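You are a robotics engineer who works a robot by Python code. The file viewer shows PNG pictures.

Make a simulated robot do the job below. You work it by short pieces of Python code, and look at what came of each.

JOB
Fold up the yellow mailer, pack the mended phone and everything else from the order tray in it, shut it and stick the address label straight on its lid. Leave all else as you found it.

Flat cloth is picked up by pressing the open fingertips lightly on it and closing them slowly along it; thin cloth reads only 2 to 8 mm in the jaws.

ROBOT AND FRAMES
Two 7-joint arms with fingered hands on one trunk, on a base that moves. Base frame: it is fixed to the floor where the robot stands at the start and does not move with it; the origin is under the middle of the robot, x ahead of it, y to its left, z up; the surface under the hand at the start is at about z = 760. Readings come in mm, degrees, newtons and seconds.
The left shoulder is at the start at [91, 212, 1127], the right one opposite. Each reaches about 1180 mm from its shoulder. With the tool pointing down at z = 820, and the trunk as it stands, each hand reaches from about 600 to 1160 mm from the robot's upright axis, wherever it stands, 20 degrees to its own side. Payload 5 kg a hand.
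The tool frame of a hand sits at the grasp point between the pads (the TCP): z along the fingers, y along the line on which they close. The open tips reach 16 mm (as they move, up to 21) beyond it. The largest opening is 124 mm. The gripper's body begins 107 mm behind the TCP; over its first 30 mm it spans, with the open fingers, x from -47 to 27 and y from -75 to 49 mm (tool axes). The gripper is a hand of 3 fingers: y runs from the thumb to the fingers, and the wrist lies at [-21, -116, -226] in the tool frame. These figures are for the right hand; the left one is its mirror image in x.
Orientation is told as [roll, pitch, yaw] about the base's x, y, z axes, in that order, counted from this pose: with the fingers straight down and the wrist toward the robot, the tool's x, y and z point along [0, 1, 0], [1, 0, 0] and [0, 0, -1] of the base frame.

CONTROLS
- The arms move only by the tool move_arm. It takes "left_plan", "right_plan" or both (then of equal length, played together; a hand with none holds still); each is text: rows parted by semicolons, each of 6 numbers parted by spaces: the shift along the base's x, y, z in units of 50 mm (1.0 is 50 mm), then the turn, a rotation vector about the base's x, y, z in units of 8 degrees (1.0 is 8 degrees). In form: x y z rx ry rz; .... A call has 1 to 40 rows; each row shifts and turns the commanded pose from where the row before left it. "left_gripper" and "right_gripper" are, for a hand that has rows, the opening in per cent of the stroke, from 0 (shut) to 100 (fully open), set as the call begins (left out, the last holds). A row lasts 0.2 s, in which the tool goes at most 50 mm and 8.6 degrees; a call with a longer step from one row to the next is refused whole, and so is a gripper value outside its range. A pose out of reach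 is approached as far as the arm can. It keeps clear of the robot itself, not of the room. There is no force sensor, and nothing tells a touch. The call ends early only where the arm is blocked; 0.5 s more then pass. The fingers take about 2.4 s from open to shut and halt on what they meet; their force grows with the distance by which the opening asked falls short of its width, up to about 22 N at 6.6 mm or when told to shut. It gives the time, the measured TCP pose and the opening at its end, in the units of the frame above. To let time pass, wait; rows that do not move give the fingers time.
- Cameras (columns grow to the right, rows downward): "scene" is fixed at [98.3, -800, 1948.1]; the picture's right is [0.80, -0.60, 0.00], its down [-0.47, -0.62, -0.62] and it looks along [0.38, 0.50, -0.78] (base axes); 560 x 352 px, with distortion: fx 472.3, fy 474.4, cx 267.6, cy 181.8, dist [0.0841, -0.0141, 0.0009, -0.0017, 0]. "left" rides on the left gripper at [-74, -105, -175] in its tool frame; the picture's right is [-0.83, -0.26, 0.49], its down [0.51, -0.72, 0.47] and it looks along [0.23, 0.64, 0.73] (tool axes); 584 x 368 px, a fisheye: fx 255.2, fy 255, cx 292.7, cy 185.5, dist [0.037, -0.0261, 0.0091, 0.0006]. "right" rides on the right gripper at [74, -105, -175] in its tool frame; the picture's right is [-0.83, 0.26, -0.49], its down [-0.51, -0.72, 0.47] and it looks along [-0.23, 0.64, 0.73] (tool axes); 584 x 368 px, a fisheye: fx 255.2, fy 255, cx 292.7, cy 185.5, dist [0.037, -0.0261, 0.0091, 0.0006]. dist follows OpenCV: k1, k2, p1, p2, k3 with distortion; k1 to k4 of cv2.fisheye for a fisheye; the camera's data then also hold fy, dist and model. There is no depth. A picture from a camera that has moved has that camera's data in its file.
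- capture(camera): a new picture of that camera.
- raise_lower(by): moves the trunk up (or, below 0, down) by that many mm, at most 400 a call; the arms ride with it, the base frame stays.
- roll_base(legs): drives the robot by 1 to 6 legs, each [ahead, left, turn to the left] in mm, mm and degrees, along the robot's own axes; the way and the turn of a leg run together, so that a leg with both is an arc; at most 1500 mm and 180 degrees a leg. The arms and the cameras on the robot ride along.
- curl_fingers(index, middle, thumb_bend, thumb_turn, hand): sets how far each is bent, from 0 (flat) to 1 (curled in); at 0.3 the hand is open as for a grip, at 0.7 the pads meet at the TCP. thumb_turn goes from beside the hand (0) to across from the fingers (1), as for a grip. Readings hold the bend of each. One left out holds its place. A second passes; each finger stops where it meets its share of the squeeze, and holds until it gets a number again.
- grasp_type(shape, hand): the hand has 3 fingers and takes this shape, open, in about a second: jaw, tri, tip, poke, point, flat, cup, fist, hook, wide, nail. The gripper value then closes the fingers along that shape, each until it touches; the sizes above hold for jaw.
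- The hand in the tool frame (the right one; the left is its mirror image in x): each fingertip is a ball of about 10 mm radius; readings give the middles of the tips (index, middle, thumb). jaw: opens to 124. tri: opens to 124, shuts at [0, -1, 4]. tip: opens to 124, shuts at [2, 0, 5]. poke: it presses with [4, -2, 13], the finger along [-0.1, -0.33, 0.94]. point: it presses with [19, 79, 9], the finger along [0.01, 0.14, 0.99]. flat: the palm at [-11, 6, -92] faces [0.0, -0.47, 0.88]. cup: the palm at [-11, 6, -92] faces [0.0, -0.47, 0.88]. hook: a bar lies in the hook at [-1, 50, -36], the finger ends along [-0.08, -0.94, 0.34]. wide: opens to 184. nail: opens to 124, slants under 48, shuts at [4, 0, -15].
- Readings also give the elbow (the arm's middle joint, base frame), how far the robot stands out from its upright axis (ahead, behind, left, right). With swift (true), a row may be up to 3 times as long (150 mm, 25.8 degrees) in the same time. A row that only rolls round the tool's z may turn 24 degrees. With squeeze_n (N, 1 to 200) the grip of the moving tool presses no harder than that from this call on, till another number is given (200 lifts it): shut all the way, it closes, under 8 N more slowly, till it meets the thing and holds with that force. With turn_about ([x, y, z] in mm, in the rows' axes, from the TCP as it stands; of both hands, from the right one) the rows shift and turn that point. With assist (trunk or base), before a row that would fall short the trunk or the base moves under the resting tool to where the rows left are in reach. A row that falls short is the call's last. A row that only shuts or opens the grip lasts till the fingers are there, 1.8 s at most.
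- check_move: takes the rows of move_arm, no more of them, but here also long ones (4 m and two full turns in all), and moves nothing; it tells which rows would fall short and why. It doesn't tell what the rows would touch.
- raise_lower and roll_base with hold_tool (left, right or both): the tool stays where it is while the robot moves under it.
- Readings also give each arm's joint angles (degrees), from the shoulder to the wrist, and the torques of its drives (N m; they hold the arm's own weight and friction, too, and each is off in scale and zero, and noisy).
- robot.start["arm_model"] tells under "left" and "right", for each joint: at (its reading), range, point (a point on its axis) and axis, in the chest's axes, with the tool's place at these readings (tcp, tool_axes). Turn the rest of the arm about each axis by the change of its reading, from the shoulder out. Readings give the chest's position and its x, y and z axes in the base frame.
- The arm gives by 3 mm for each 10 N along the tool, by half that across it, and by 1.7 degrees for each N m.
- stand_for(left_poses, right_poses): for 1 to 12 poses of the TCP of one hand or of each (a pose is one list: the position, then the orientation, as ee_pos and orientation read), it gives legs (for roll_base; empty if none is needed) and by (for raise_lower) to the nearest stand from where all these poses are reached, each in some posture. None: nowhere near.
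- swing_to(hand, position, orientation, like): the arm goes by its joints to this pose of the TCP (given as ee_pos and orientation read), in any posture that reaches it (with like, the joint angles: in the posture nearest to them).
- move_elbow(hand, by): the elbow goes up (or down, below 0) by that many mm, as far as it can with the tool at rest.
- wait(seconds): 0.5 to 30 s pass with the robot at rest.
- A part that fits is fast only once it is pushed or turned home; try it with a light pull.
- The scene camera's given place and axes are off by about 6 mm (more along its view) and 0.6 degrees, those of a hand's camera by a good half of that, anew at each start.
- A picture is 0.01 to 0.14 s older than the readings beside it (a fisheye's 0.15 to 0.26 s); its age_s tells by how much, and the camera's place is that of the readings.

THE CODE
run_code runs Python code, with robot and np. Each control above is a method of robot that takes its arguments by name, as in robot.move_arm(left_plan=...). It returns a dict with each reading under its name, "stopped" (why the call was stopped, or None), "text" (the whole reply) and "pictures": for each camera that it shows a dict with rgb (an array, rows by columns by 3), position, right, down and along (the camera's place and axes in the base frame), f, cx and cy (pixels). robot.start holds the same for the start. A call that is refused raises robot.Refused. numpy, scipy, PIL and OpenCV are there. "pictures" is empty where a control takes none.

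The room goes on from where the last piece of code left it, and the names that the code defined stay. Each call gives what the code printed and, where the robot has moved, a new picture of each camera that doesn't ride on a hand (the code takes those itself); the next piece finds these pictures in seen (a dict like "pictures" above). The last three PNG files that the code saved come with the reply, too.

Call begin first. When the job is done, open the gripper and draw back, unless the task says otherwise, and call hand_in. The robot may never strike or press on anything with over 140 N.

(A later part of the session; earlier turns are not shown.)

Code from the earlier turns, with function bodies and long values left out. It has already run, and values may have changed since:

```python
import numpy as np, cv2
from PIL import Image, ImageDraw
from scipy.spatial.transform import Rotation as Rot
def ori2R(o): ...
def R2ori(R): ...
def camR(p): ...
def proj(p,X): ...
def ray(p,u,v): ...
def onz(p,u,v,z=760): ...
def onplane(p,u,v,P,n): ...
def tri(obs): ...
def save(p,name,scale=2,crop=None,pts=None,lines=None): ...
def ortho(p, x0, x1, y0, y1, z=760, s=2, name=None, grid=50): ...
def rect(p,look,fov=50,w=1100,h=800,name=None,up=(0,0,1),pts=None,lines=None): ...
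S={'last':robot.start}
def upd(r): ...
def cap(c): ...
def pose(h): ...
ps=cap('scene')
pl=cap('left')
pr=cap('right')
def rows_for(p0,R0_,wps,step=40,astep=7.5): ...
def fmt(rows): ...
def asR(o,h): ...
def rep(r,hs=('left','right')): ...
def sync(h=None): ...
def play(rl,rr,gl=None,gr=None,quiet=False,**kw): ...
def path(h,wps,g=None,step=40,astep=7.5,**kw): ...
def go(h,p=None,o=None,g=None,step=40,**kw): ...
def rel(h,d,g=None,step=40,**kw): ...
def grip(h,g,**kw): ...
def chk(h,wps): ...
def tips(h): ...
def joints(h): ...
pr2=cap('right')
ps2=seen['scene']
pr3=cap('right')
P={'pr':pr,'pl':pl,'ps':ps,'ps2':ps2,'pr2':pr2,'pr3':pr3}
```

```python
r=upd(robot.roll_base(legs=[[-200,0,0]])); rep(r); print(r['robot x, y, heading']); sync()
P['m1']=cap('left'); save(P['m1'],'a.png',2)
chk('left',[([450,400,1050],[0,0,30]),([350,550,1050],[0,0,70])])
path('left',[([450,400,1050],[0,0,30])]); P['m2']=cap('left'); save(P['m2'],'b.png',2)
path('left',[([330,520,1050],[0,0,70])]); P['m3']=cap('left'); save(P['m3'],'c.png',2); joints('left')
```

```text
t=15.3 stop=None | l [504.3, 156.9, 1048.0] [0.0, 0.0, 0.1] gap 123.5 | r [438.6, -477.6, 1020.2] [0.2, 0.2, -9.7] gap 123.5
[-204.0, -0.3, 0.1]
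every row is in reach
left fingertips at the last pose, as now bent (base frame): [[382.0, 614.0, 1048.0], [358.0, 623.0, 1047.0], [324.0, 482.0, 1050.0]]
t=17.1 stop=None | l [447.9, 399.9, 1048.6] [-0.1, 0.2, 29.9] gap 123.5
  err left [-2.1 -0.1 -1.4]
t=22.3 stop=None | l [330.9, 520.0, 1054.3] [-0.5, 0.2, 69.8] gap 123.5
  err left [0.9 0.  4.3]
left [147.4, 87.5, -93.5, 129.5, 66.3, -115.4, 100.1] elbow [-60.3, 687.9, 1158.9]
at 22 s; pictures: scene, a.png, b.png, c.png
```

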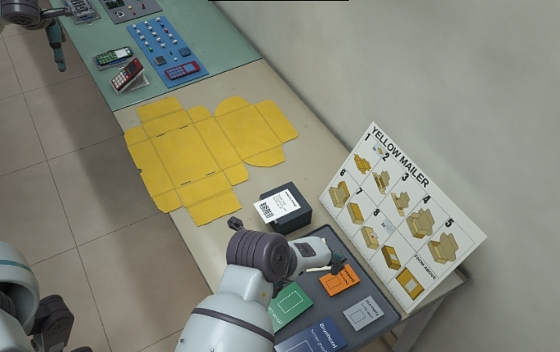

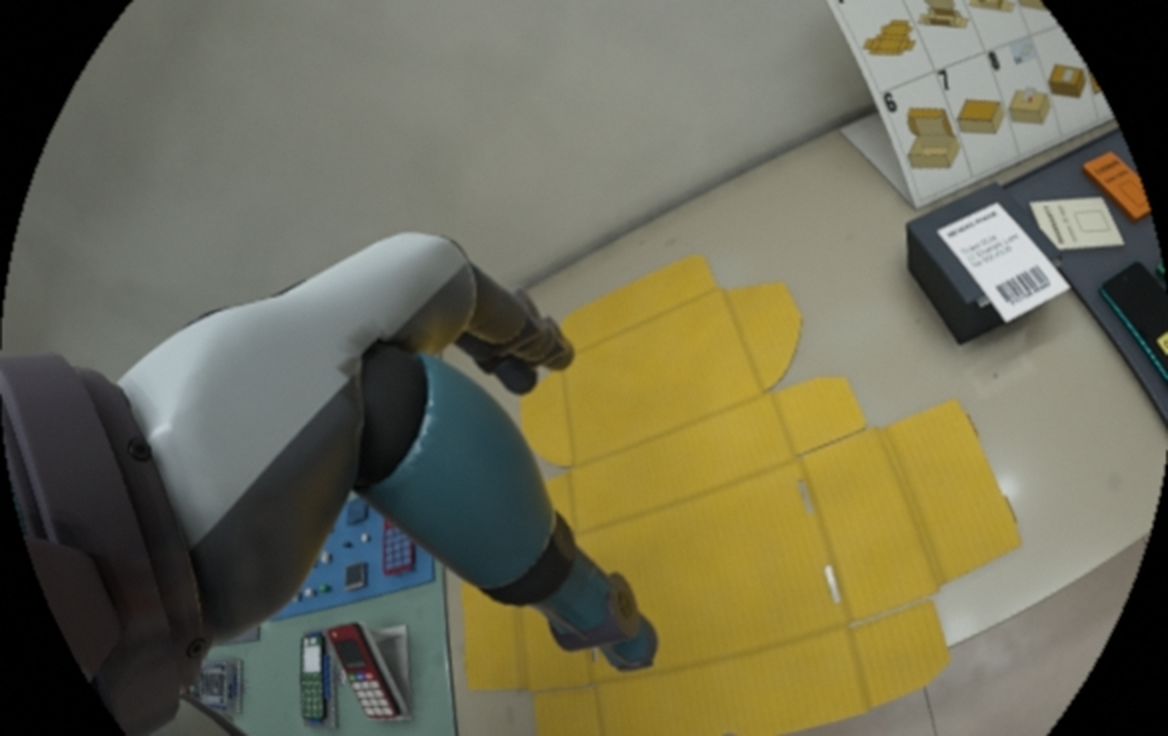

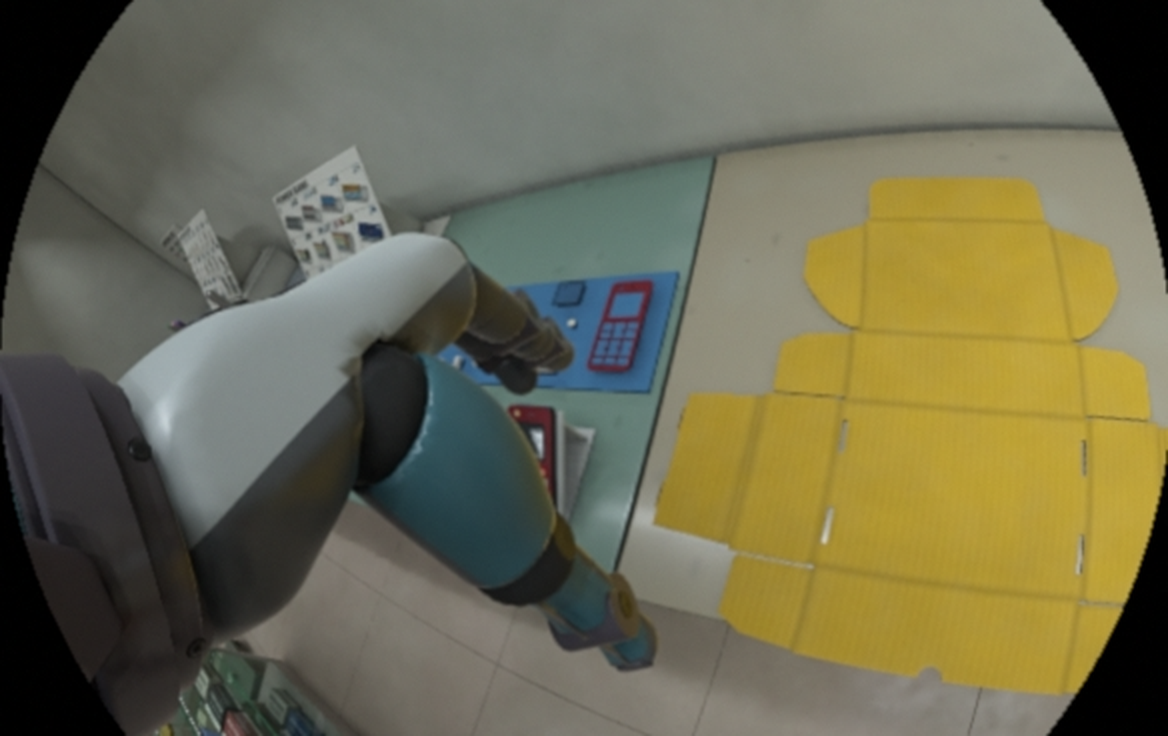

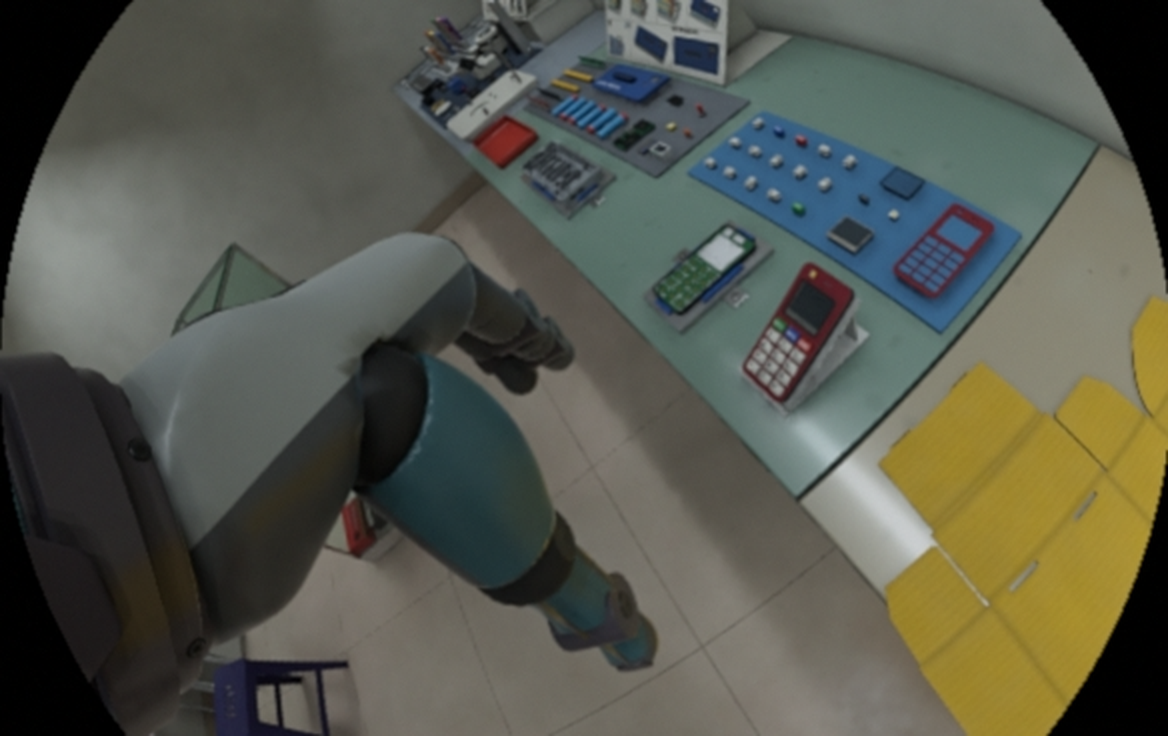

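```python
P['ps4']=seen['scene']
print(onz(P['m3'],175,335,0),onz(P['m3'],180,280,0))
path('left',[([450,400,1050],[0,0,30]),([520,250,1050],[0,0,10])]); joints('left')
go('right',[480,-330,1050],[0,0,-10])
r=upd(robot.roll_base(legs=[[0,300,0],[0,0,-9]])); rep(r); print(r['robot x, y, heading']); sync()
ortho(P['m2'],300,950,-150,600,s=1.6,name='a.png')
ortho(P['m1'],300,950,-150,600,s=1.6,name='b.png')
ortho(P['ps4'],300,950,-150,600,s=1.6,name='c.png');
```

```text
[-1008.06901241  1345.1886966      0.        ] [-756.60444843 1697.26048283    0.        ]
t=25.5 stop=None | l [520.6, 248.1, 1053.0] [0.1, 0.1, 10.2] gap 123.5
  err left [ 0.6 -1.9  3. ]
left [145.1, 59.5, -97.3, 117.9, 70.4, -81.2, 69.7] elbow [142.7, 607.6, 1231.0]
t=27.5 stop=None | r [479.7, -328.8, 1052.0] [-0.1, -0.3, -10.2] gap 123.5
  err right [-0.3  1.2  2. ]
t=31.5 stop=None | l [551.7, 434.0, 1051.8] [-0.1, 0.1, 1.0] gap 123.5 | r [418.1, -130.3, 1051.8] [0.0, -0.2, -19.1] gap 123.5
[-201.1, 299.7, -8.9]
at 32 s; pictures: scene, a.png, b.png, c.png
```

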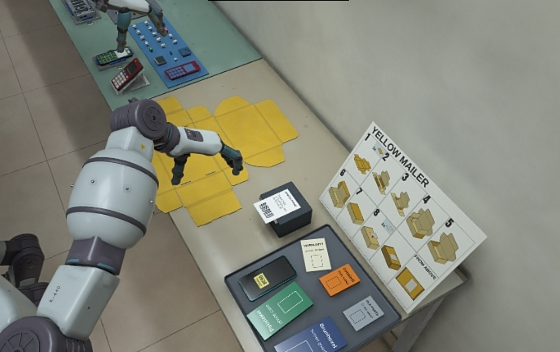

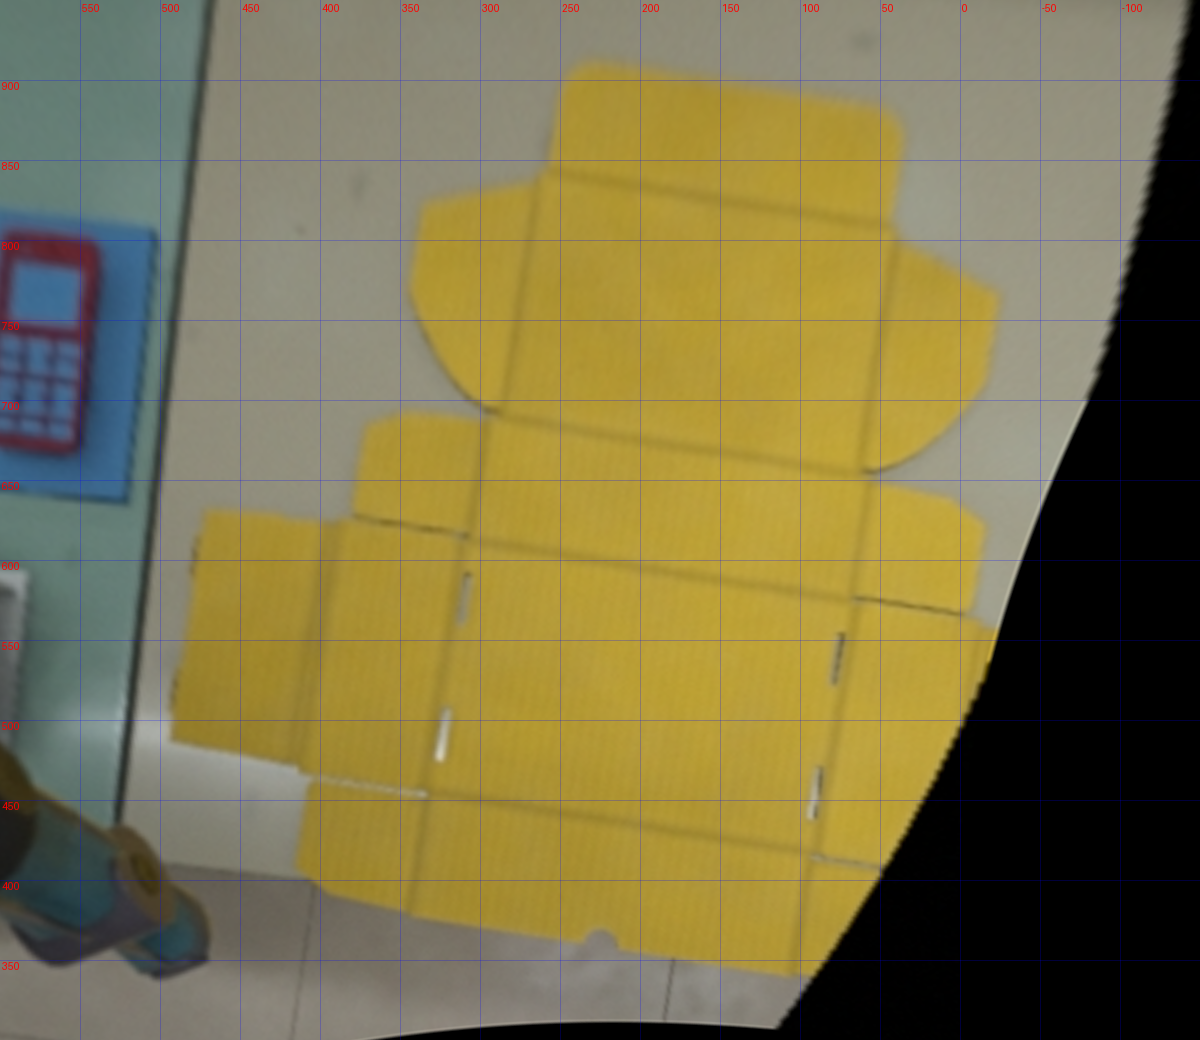

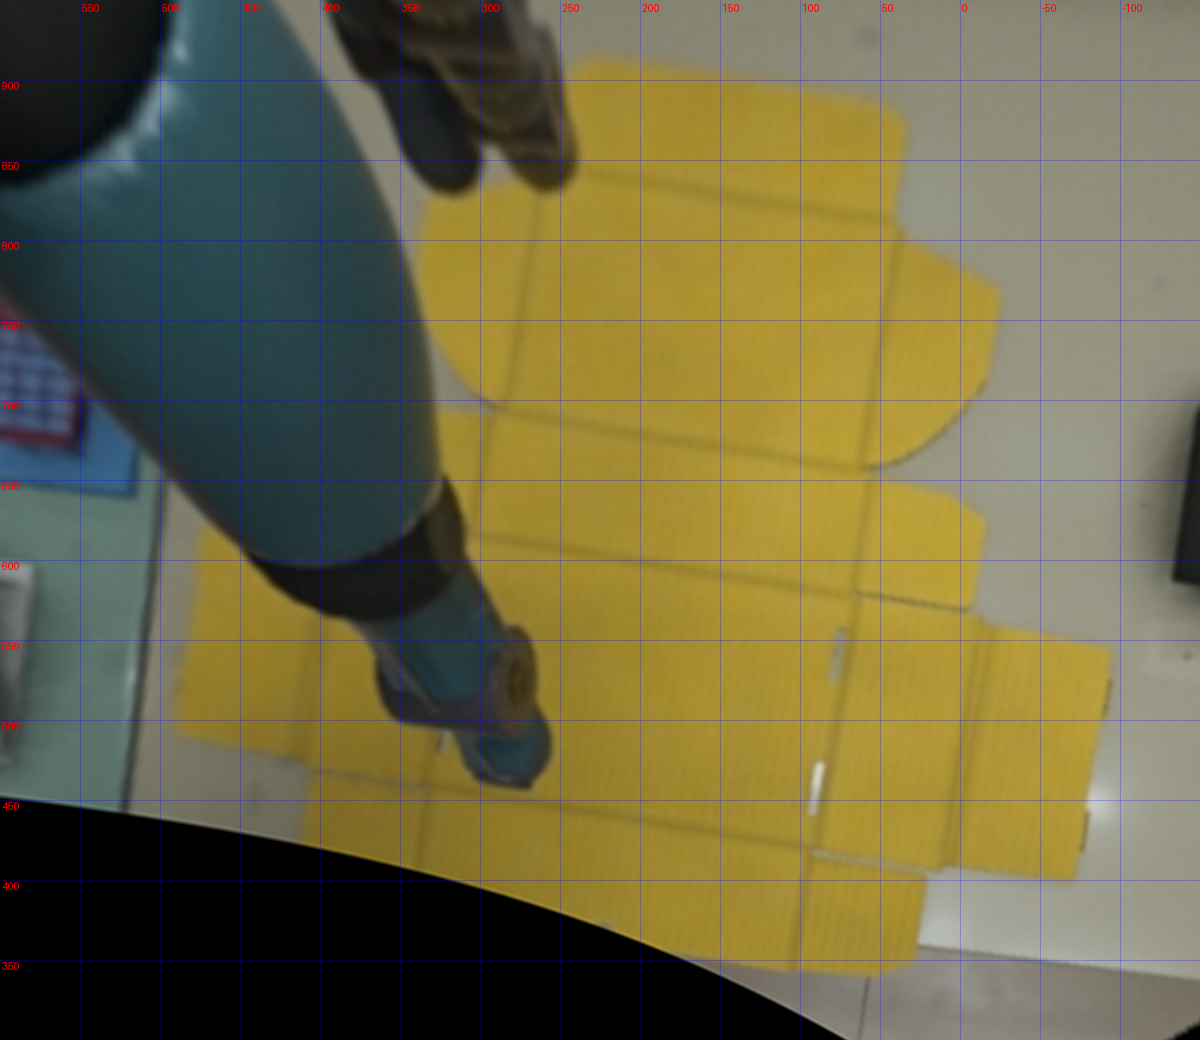

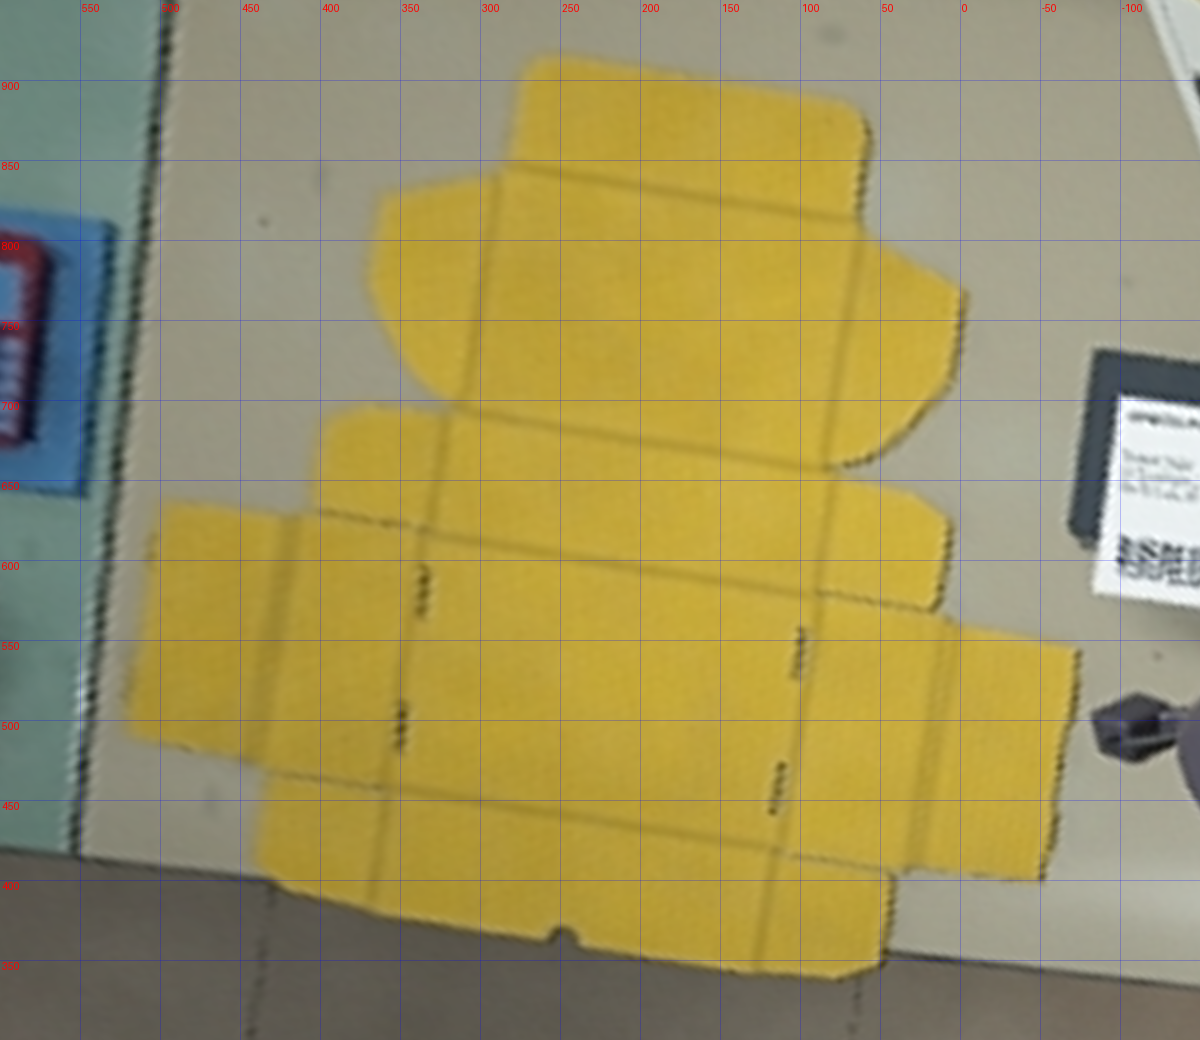

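```python
lib3=r'''
FR={'C':np.array([514.3,199.5,0.]),'a':-8.9}
def Rz(a): return Rot.from_euler('z',a,degrees=True).as_matrix()
def Rx(a): return Rot.from_euler('x',a,degrees=True).as_matrix()
def Ry(a): return Rot.from_euler('y',a,degrees=True).as_matrix()
Z0=760.
def W(p): return np.asarray(p,float)@Rz(FR['a']).T+FR['C']+[0,0,Z0]
def Mf(p): return (np.asarray(p,float)-FR['C']-[0,0,Z0])@Rz(FR['a'])
def WR(o):
    if o is None: return None
    o=np.asarray(o,float); return Rz(FR['a'])@(o if o.ndim==2 else ori2R(o))
def mpath(h,wps,g=None,**kw): return path(h,[(W(p),WR(o)) for p,o in wps],g,**kw)
def mgo(h,p,o=None,g=None,**kw): return mpath(h,[(p,o)],g,**kw)
def mrel(h,d,g=None,**kw): return rel(h,Rz(FR['a'])@np.asarray(d,float),g,**kw)
def mchk(h,wps): return chk(h,[(W(p),WR(o)) for p,o in wps])
def mpose(h):
    p,R=pose(h); return Mf(p).round(1), R2ori(Rz(-FR['a'])@R).round(1)
def mtips(h): return Mf(tips(h)).round(1)
def mcam(p):
    q=dict(p); q['position']=Mf(p['position'])
    for k in ('right','down','along'): q[k]=np.asarray(p[k])@Rz(FR['a'])
    return q
'''
open('lib3.py','w').write(lib3); exec(lib3)
print(mpose('left'),mpose('right'))
mgo('right',[-30,-230,200],[0,0,-20]); P['r1']=cap('right'); P['r1']['tcp']=pose('right')
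mgo('right',[130,-150,170],[0,0,-10]); P['r2']=cap('right'); P['r2']['tcp']=pose('right')
mgo('right',[-90,-120,110],[0,0,0]); P['r3']=cap('right'); P['r3']['tcp']=pose('right')
joints('right')
for k,n in zip(('r1','r2','r3'),'abc'): save(P[k],n+'.png',2)
```

```text
(array([  0.7, 237.5, 291.8]), array([-0.1,  0.1,  9.9])) (array([ -44. , -340.7,  291.8]), array([ -0. ,  -0.2, -10.2]))
t=32.9 stop=None | r [448.0, -25.6, 960.7] [0.0, 0.1, -28.9] gap 123.5
  err right [-1.1 -2.5  0.7]
t=34.5 stop=None | r [618.7, 26.1, 932.5] [0.1, 0.0, -19.1] gap 123.5
  err right [-0.8 -5.1  2.5]
t=36.7 stop=None | r [406.6, 95.6, 871.2] [0.2, 0.2, -8.7] gap 123.8
right [-47.4, 130.1, 75.5, 132.5, 51.3, -77.3, 89.2] elbow [127.1, -312.6, 1166.8]
at 37 s; pictures: scene, a.png, b.png, c.png
```

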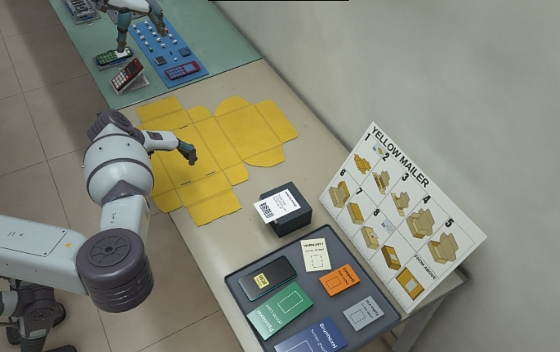

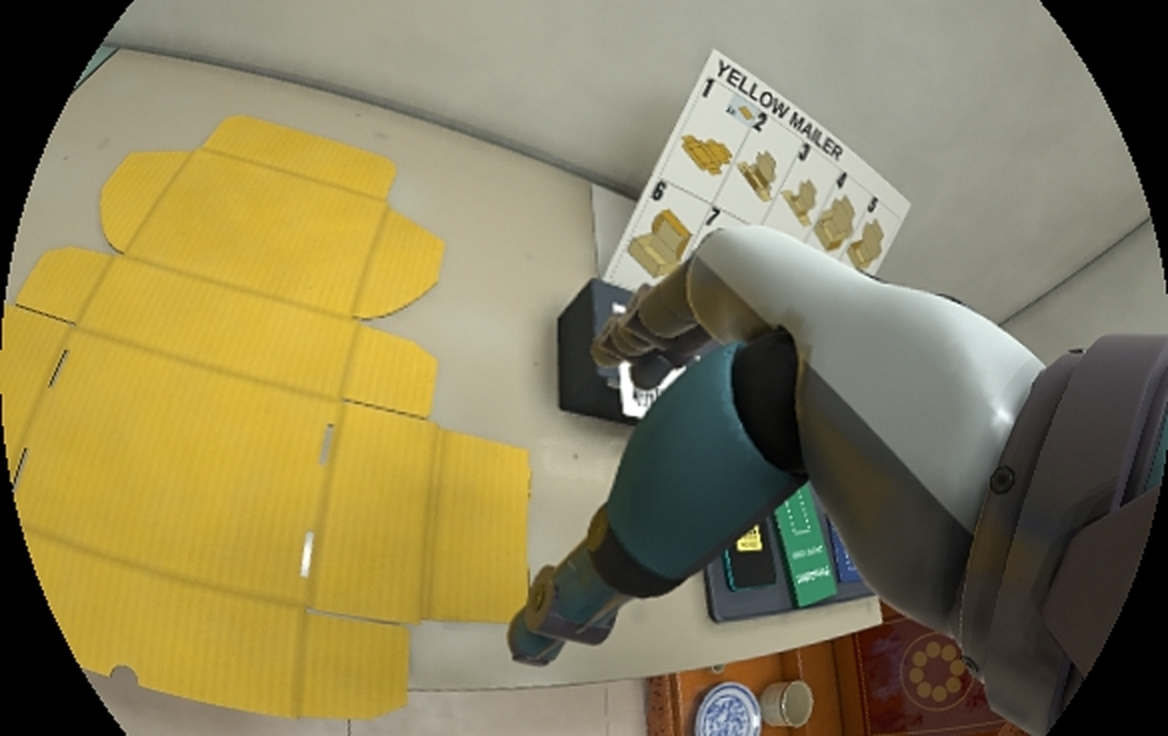

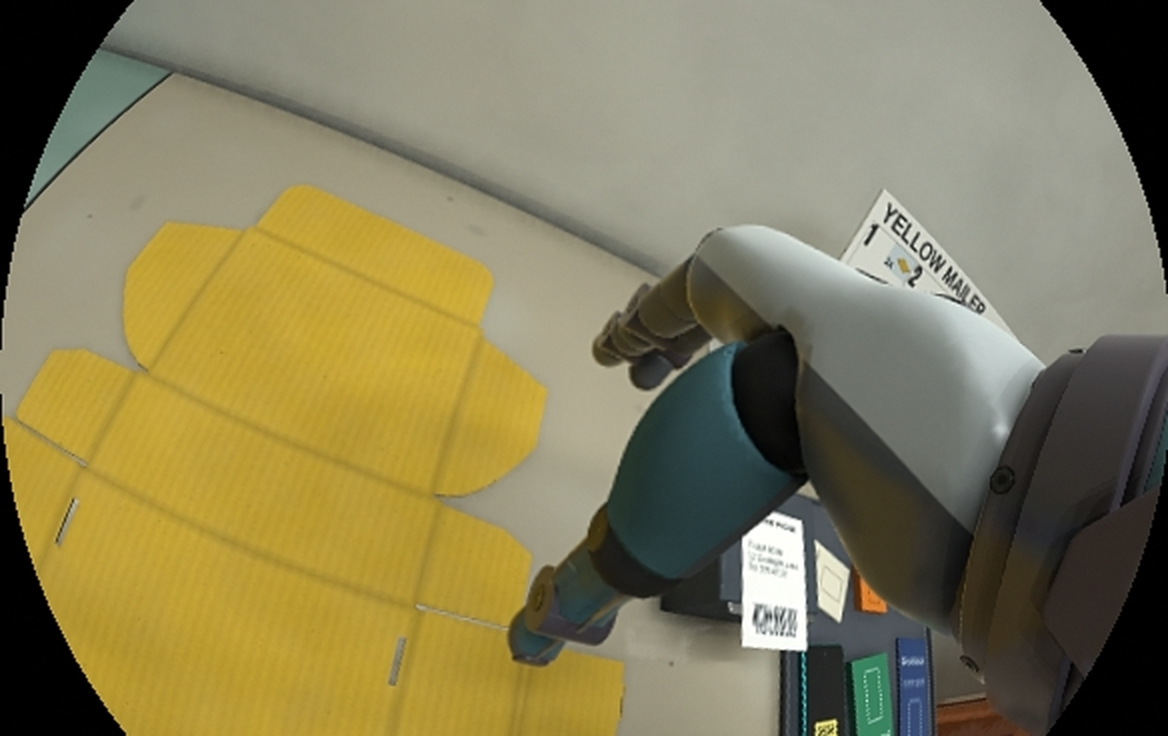

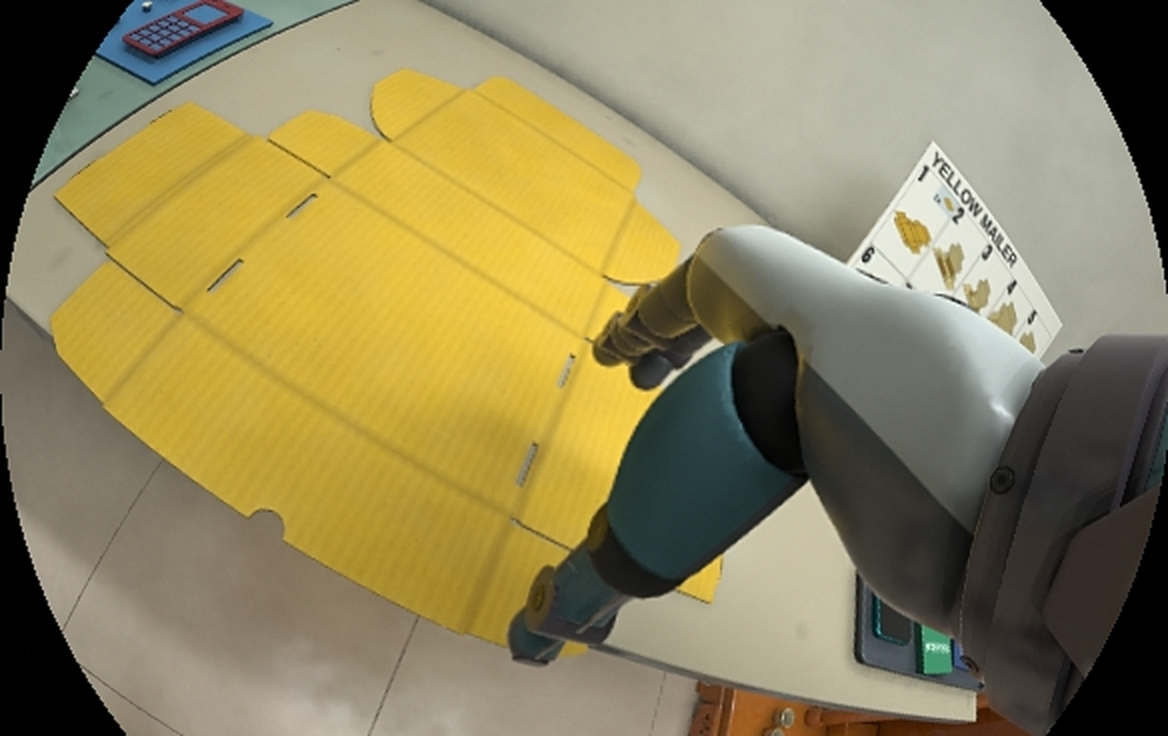

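```python
ortho(mcam(P['r1']),-200,420,-320,320,z=1.5,s=2,name='a.png',grid=20)
ortho(mcam(P['r3']),-200,420,-320,320,z=1.5,s=2,name='b.png',grid=20)
ortho(mcam(P['r2']),-200,420,-320,320,z=1.5,s=2,name='c.png',grid=20);
```

```text
at 37 s; pictures: a.png, b.png, c.png
```

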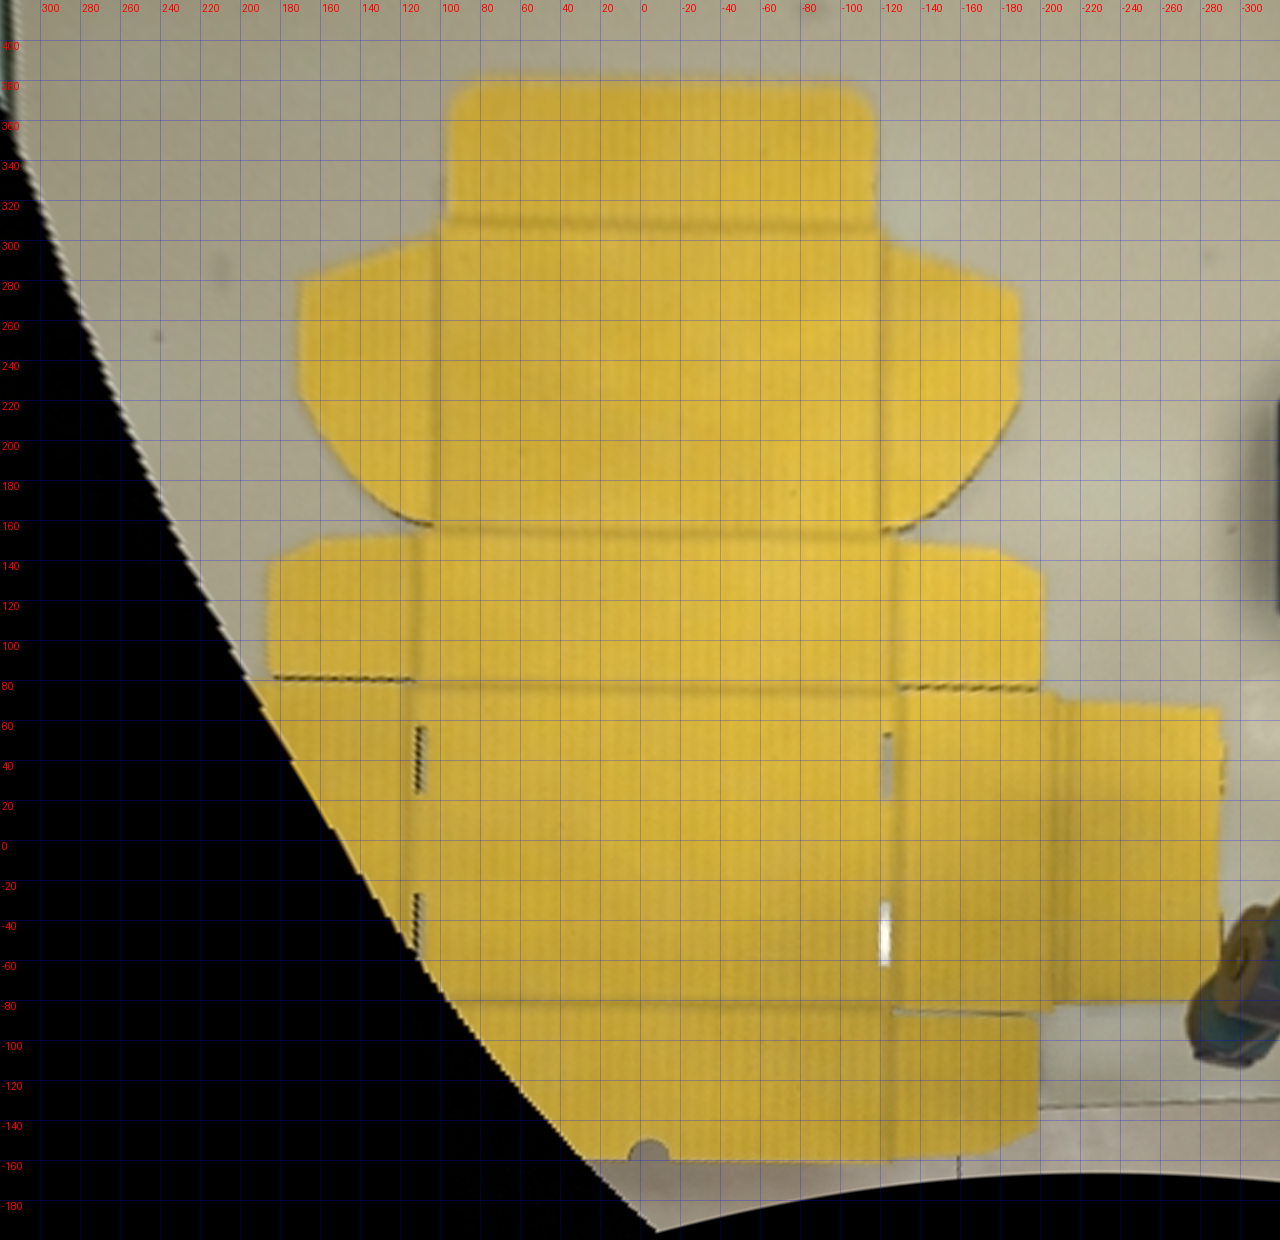

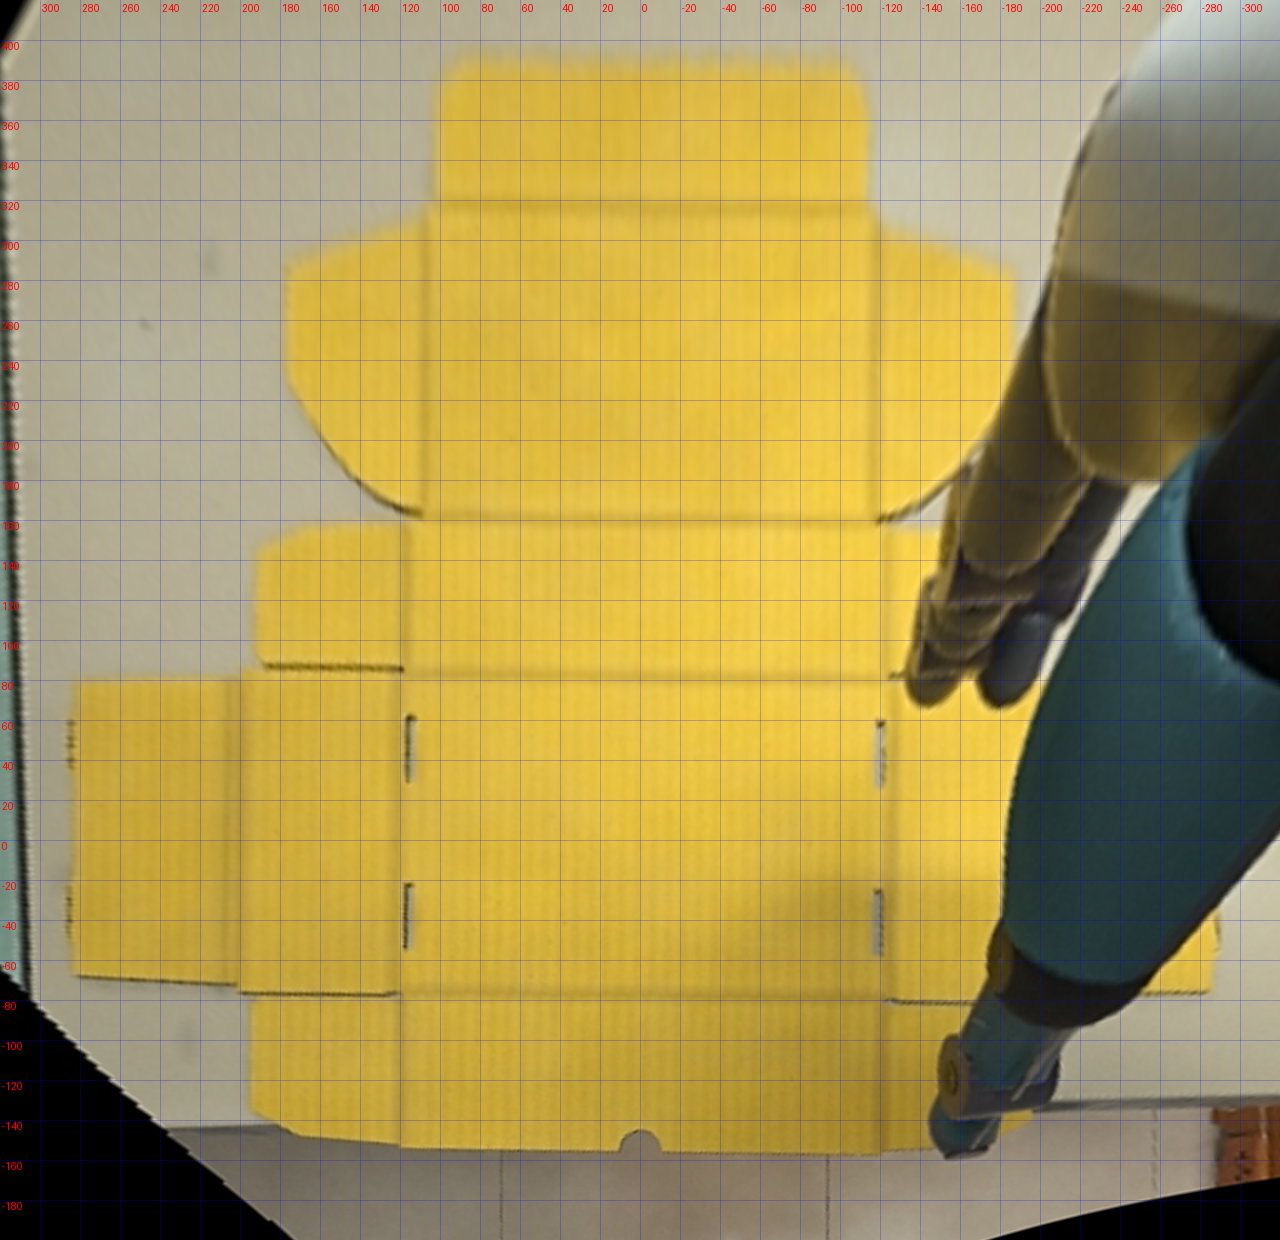

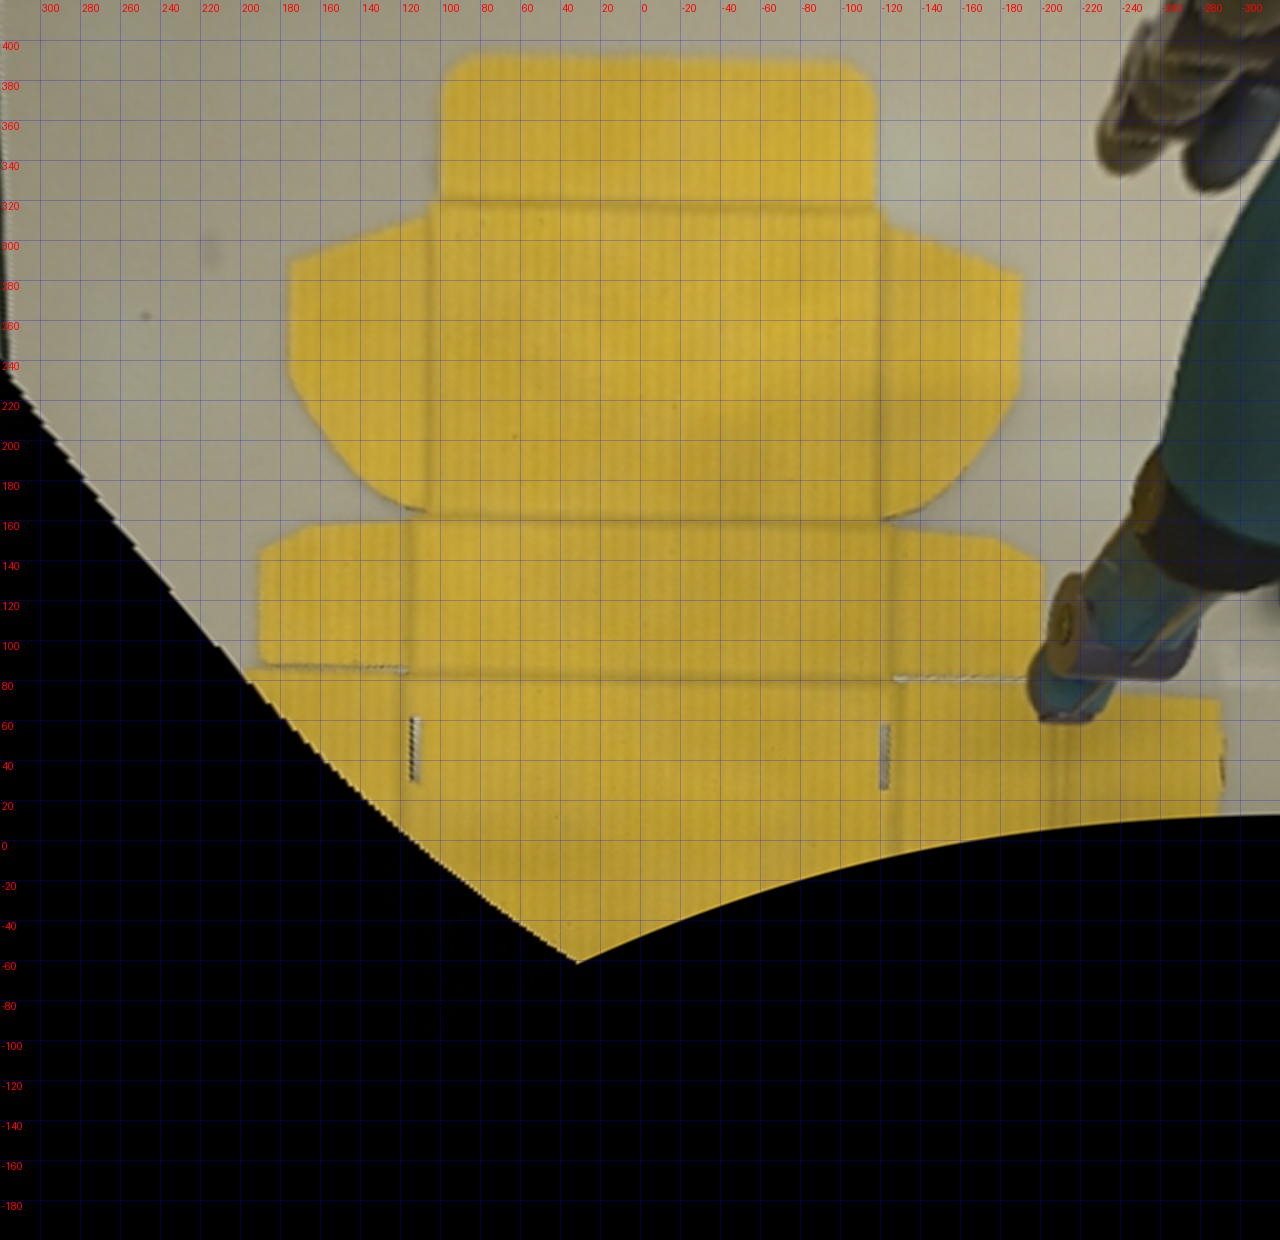

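```python
def snap(h,w=0.6):
    if w: upd(robot.wait(seconds=w))
    p=dict(cap(h))
    if h!='scene': p['tcp']=pose(h)
    p['cam']=h
    return p
CAL=[]
CAL.append(snap('right'))
for p,o in [([-30,-230,180],[0,0,-25]),([60,-150,130],[0,0,-15]),([20,-40,150],[0,0,25]),([-60,-150,220],[0,10,-15])]:
    mgo('right',p,o); CAL.append(snap('right'))
mgo('right',[-40,-380,260],[0,0,-10]); joints('right')
for p,o in [([-30,230,200],[0,0,25]),([60,150,130],[0,0,15]),([20,40,150],[0,0,-25]),([-60,150,220],[0,10,15]),([-80,110,120],[0,0,0])]:
    mgo('left',p,o); CAL.append(snap('left'))
joints('left')
ims=[np.array(ortho(mcam(p),-200,420,-320,320,z=1.5,s=0.6,grid=40)) for p in CAL]
Image.fromarray(np.vstack([np.hstack(ims[:5]),np.hstack(ims[5:])])).save('a.png')
```

```text
t=39.1 stop=None | r [446.6, -23.9, 941.6] [-0.1, 0.0, -34.0] gap 123.8
  err right [-2.5 -0.8  1.6]
t=41.9 stop=None | r [547.5, 39.7, 892.5] [0.3, 0.1, -24.1] gap 123.8
  err right [-2.9 -2.3  2.5]
t=44.3 stop=None | r [525.4, 152.7, 911.7] [0.2, 0.0, 16.1] gap 123.8
  err right [-2.5 -4.2  1.7]
t=46.7 stop=None | r [429.2, 57.5, 980.9] [0.3, 10.2, -23.9] gap 123.8
  err right [-2.6 -3.1  0.9]
t=49.1 stop=None | r [414.5, -173.1, 1023.0] [0.3, 0.2, -19.1] gap 123.8
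  err right [-1.5 -3.4  3. ]
right [-31.2, 105.2, 78.9, 120.9, 71.3, -76.9, 57.9] elbow [-69.1, -394.7, 1182.4]
t=50.8 stop=None | l [518.7, 429.2, 962.2] [0.2, 0.1, 16.1] gap 123.5
  err left [-1.5 -2.2  2.2]
t=53.3 stop=None | l [595.0, 338.3, 891.0] [0.1, -0.1, 6.4] gap 123.6
  err left [-1.8 -0.1  1. ]
t=56.1 stop=None | l [537.9, 235.2, 910.1] [0.0, -0.1, -34.1] gap 123.6
  err left [-2.3 -0.7  0.1]
t=58.4 stop=None | l [477.8, 357.7, 980.7] [-0.2, 9.7, 6.2] gap 123.6
t=60.0 stop=None | l [449.4, 317.7, 881.7] [0.1, -0.2, -9.2] gap 123.6
  err left [-2.9 -2.9  1.7]
left [134.5, 51.6, -105.0, 132.2, 52.6, -76.3, 87.5] elbow [291.4, 794.8, 1177.6]
at 61 s; pictures: scene, a.png
```

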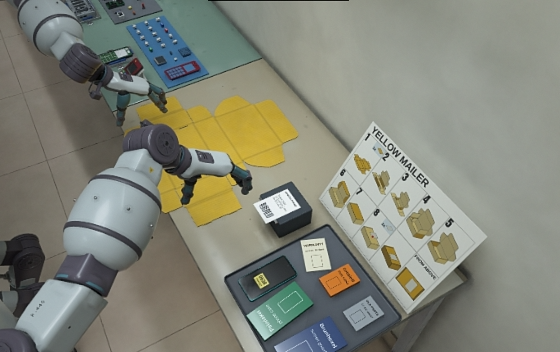

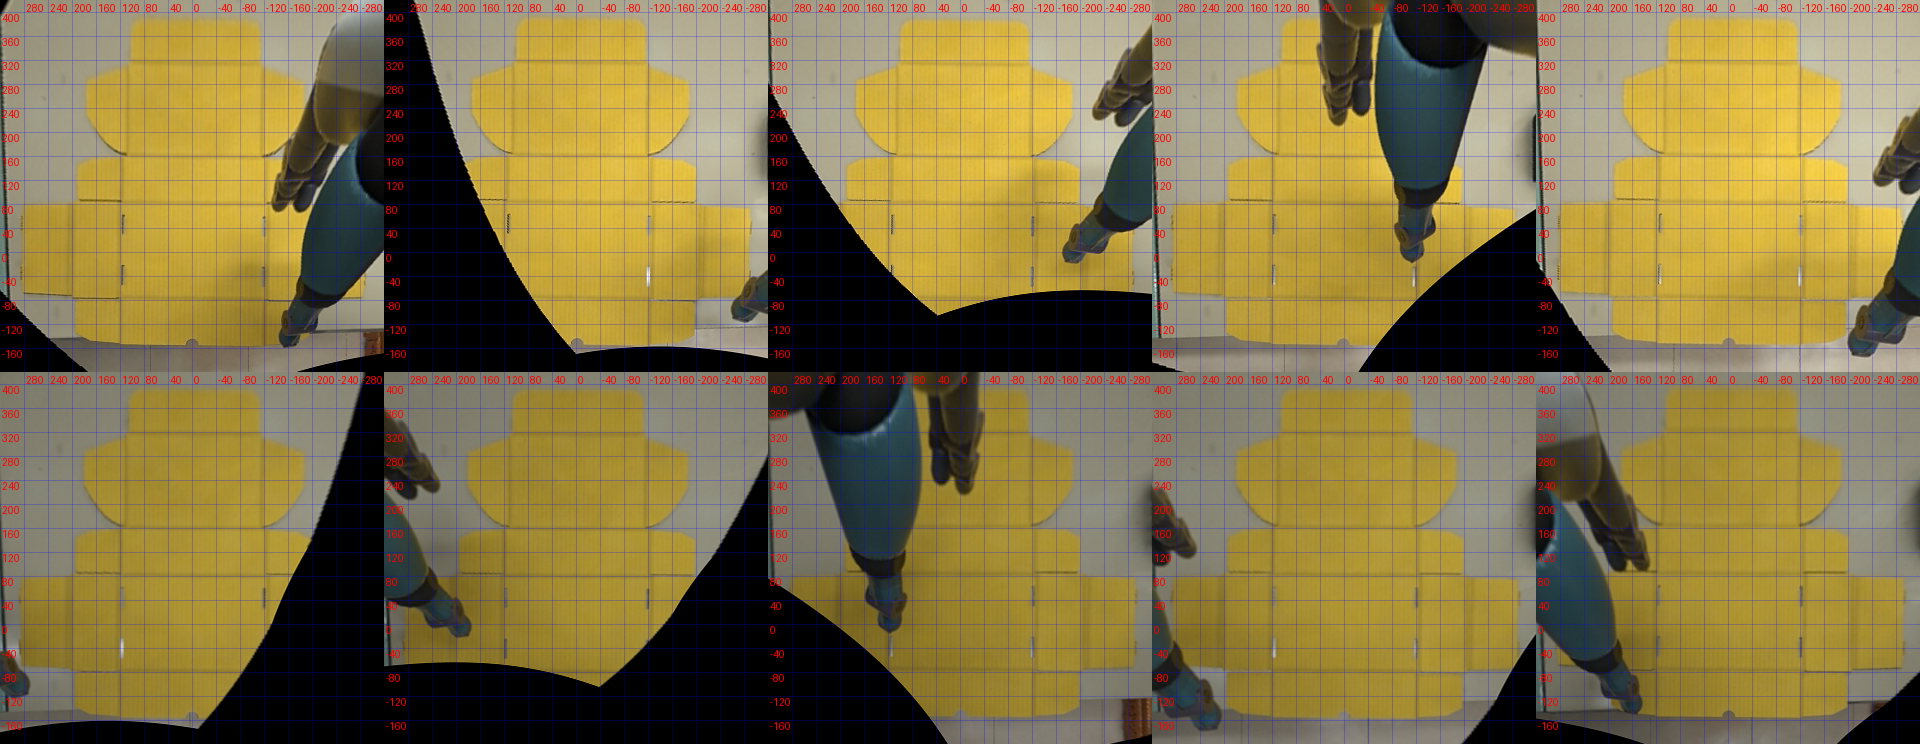

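```python
from scipy.optimize import least_squares
from scipy.ndimage import gaussian_filter
def feat(p,c,r,s=2):
    im=np.array(ortho(mcam(p),c[0]-r,c[0]+r,c[1]-r,c[1]+r,z=1.5,s=s,grid=0)).astype(np.float32)
    y=(im[...,0]-im[...,2])/(im.sum(-1)+1)
    return gaussian_filter(y,2.0).astype(np.float32), im
FP=[(390,100),(390,-110),(318,108),(315,-118),(290,178),(285,-185),(162,118),(158,-122),(145,192),(140,-196),(85,197),(78,-200),(80,283),(72,-285),(-68,283),(-78,-285),(-75,200),(-82,-198),(-148,0),(46,116),(42,-120),(-38,118),(-42,-120),(-140,190),(-145,-192)]
ps=dict(P['ps4']); ps['cam']='scene'
views=CAL+[ps]
obs=[]
for j,c in enumerate(FP):
    T,_=feat(CAL[4],c,22)
    for i,p in enumerate(views):
        R_=22+(32 if i==10 else 10)
        I,im=feat(p,c,R_)
        if i<10 and im.sum(-1).min()<40: continue
        m=cv2.matchTemplate(I,T,cv2.TM_CCOEFF_NORMED); _,mx,_,l=cv2.minMaxLoc(m)
        if mx<0.88 or min(l)==0 or max(l)==m.shape[0]-1: continue
        a,b=l
        da=.5*(m[b,a-1]-m[b,a+1])/(m[b,a-1]-2*m[b,a]+m[b,a+1]); db=.5*(m[b-1,a]-m[b+1,a])/(m[b-1,a]-2*m[b,a]+m[b+1,a])
        h=(m.shape[0]-1)/2
        X=W([c[0]-(b+db-h)/2,c[1]-(a+da-h)/2,1.5]); obs.append((i,j,proj(p,X)))
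print(len(obs),np.bincount([o[0] for o in obs]))
def corr(p,d):
    q=dict(p); Rm=camR(p).T
    q['position']=p['position']+Rm@d[:3]; Rn=Rm@Rot.from_rotvec(d[3:6],degrees=True).as_matrix()
    q['right'],q['down'],q['along']=Rn.T; return q
def res(x):
    D={'right':x[:6],'left':x[6:12],'scene':x[12:18]}; z=x[18]; pts=x[19:19+2*len(FP)].reshape(-1,2); e=x[19+2*len(FP):].reshape(-1,6)
    V=[corr(p,D[p['cam']]+(e[i] if i<10 else 0)) for i,p in enumerate(views)]
    r=[(proj(V[i],W([*pts[j],z]))-uv)/0.3 for i,j,uv in obs]
    sg=np.r_[[3.5]*3,[.35]*3]
    return np.r_[np.ravel(r),x[:6]/sg,x[6:12]/sg,x[12:18]/np.r_[8,8,15,.7,.7,.7],(z-1.5)/5,(e/np.r_[.4,.4,.4,.1,.1,.1]).ravel()]
x0=np.r_[np.zeros(18),1.5,np.ravel(FP),np.zeros(60)]
so=least_squares(res,x0,loss='soft_l1'); x=so.x
print(x[:18].reshape(3,6).round(2),x[18]); print(np.median(abs(so.fun[:2*len(obs)]))*.3); print(x[19+2*len(FP):].reshape(-1,6).round(2))
DC={'right':x[:6],'left':x[6:12],'scene':x[12:18]}
```

```text
174 [17 14 13 13 23 14 12 13 23 18 14]
[[ 1.32  1.57 -2.13 -0.18 -0.15 -0.28]
 [ 4.48 -1.04 -1.   -0.36 -0.02  0.31]
 [-1.19  4.49  0.38 -0.47  0.38  0.13]] 1.0987126605308533
0.07622455248099415
[[ 0.29 -0.15  0.38  0.    0.05  0.04]
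 [-0.12 -0.11  0.31  0.03 -0.02 -0.06]
 [ 0.01 -0.2  -0.42  0.05 -0.    0.09]
 [-0.14  0.45 -0.21 -0.06 -0.03 -0.03]
 [ 0.03  0.16 -0.07 -0.03 -0.01 -0.05]
 [-0.12 -0.1  -0.09  0.05  0.02  0.05]
 [ 0.26 -0.3   0.14  0.02  0.03 -0.01]
 [ 0.14  0.12 -0.5  -0.01  0.07  0.02]
 [-0.    0.01  0.52 -0.01 -0.05 -0.04]
 [-0.23  0.23 -0.07 -0.09 -0.07 -0.01]]
at 61 s; pictures: none, as the robot has not moved
```

```python
_snap=snap
def snap(h,w=0.6):
    p=_snap(h,w); return corr(p,DC[h])
def scn():
    p=dict(seen['scene']); p['cam']='scene'; return corr(p,DC['scene'])
E=x[19+2*len(FP):].reshape(-1,6)
CV=[corr(p,DC[p['cam']]+E[i]) for i,p in enumerate(CAL)]
pts=x[19:19+2*len(FP)].reshape(-1,2)
ortho(mcam(CV[4]),-200,420,-320,320,z=1.1,s=2,name='a.png',grid=20)
ortho(mcam(CV[0]),-180,180,-20,320,z=1.1,s=4,name='b.png',grid=20)
ortho(mcam(CV[1]),-180,180,-320,20,z=1.1,s=4,name='c.png',grid=20);
```

```text
at 61 s; pictures: a.png, b.png, c.png
```

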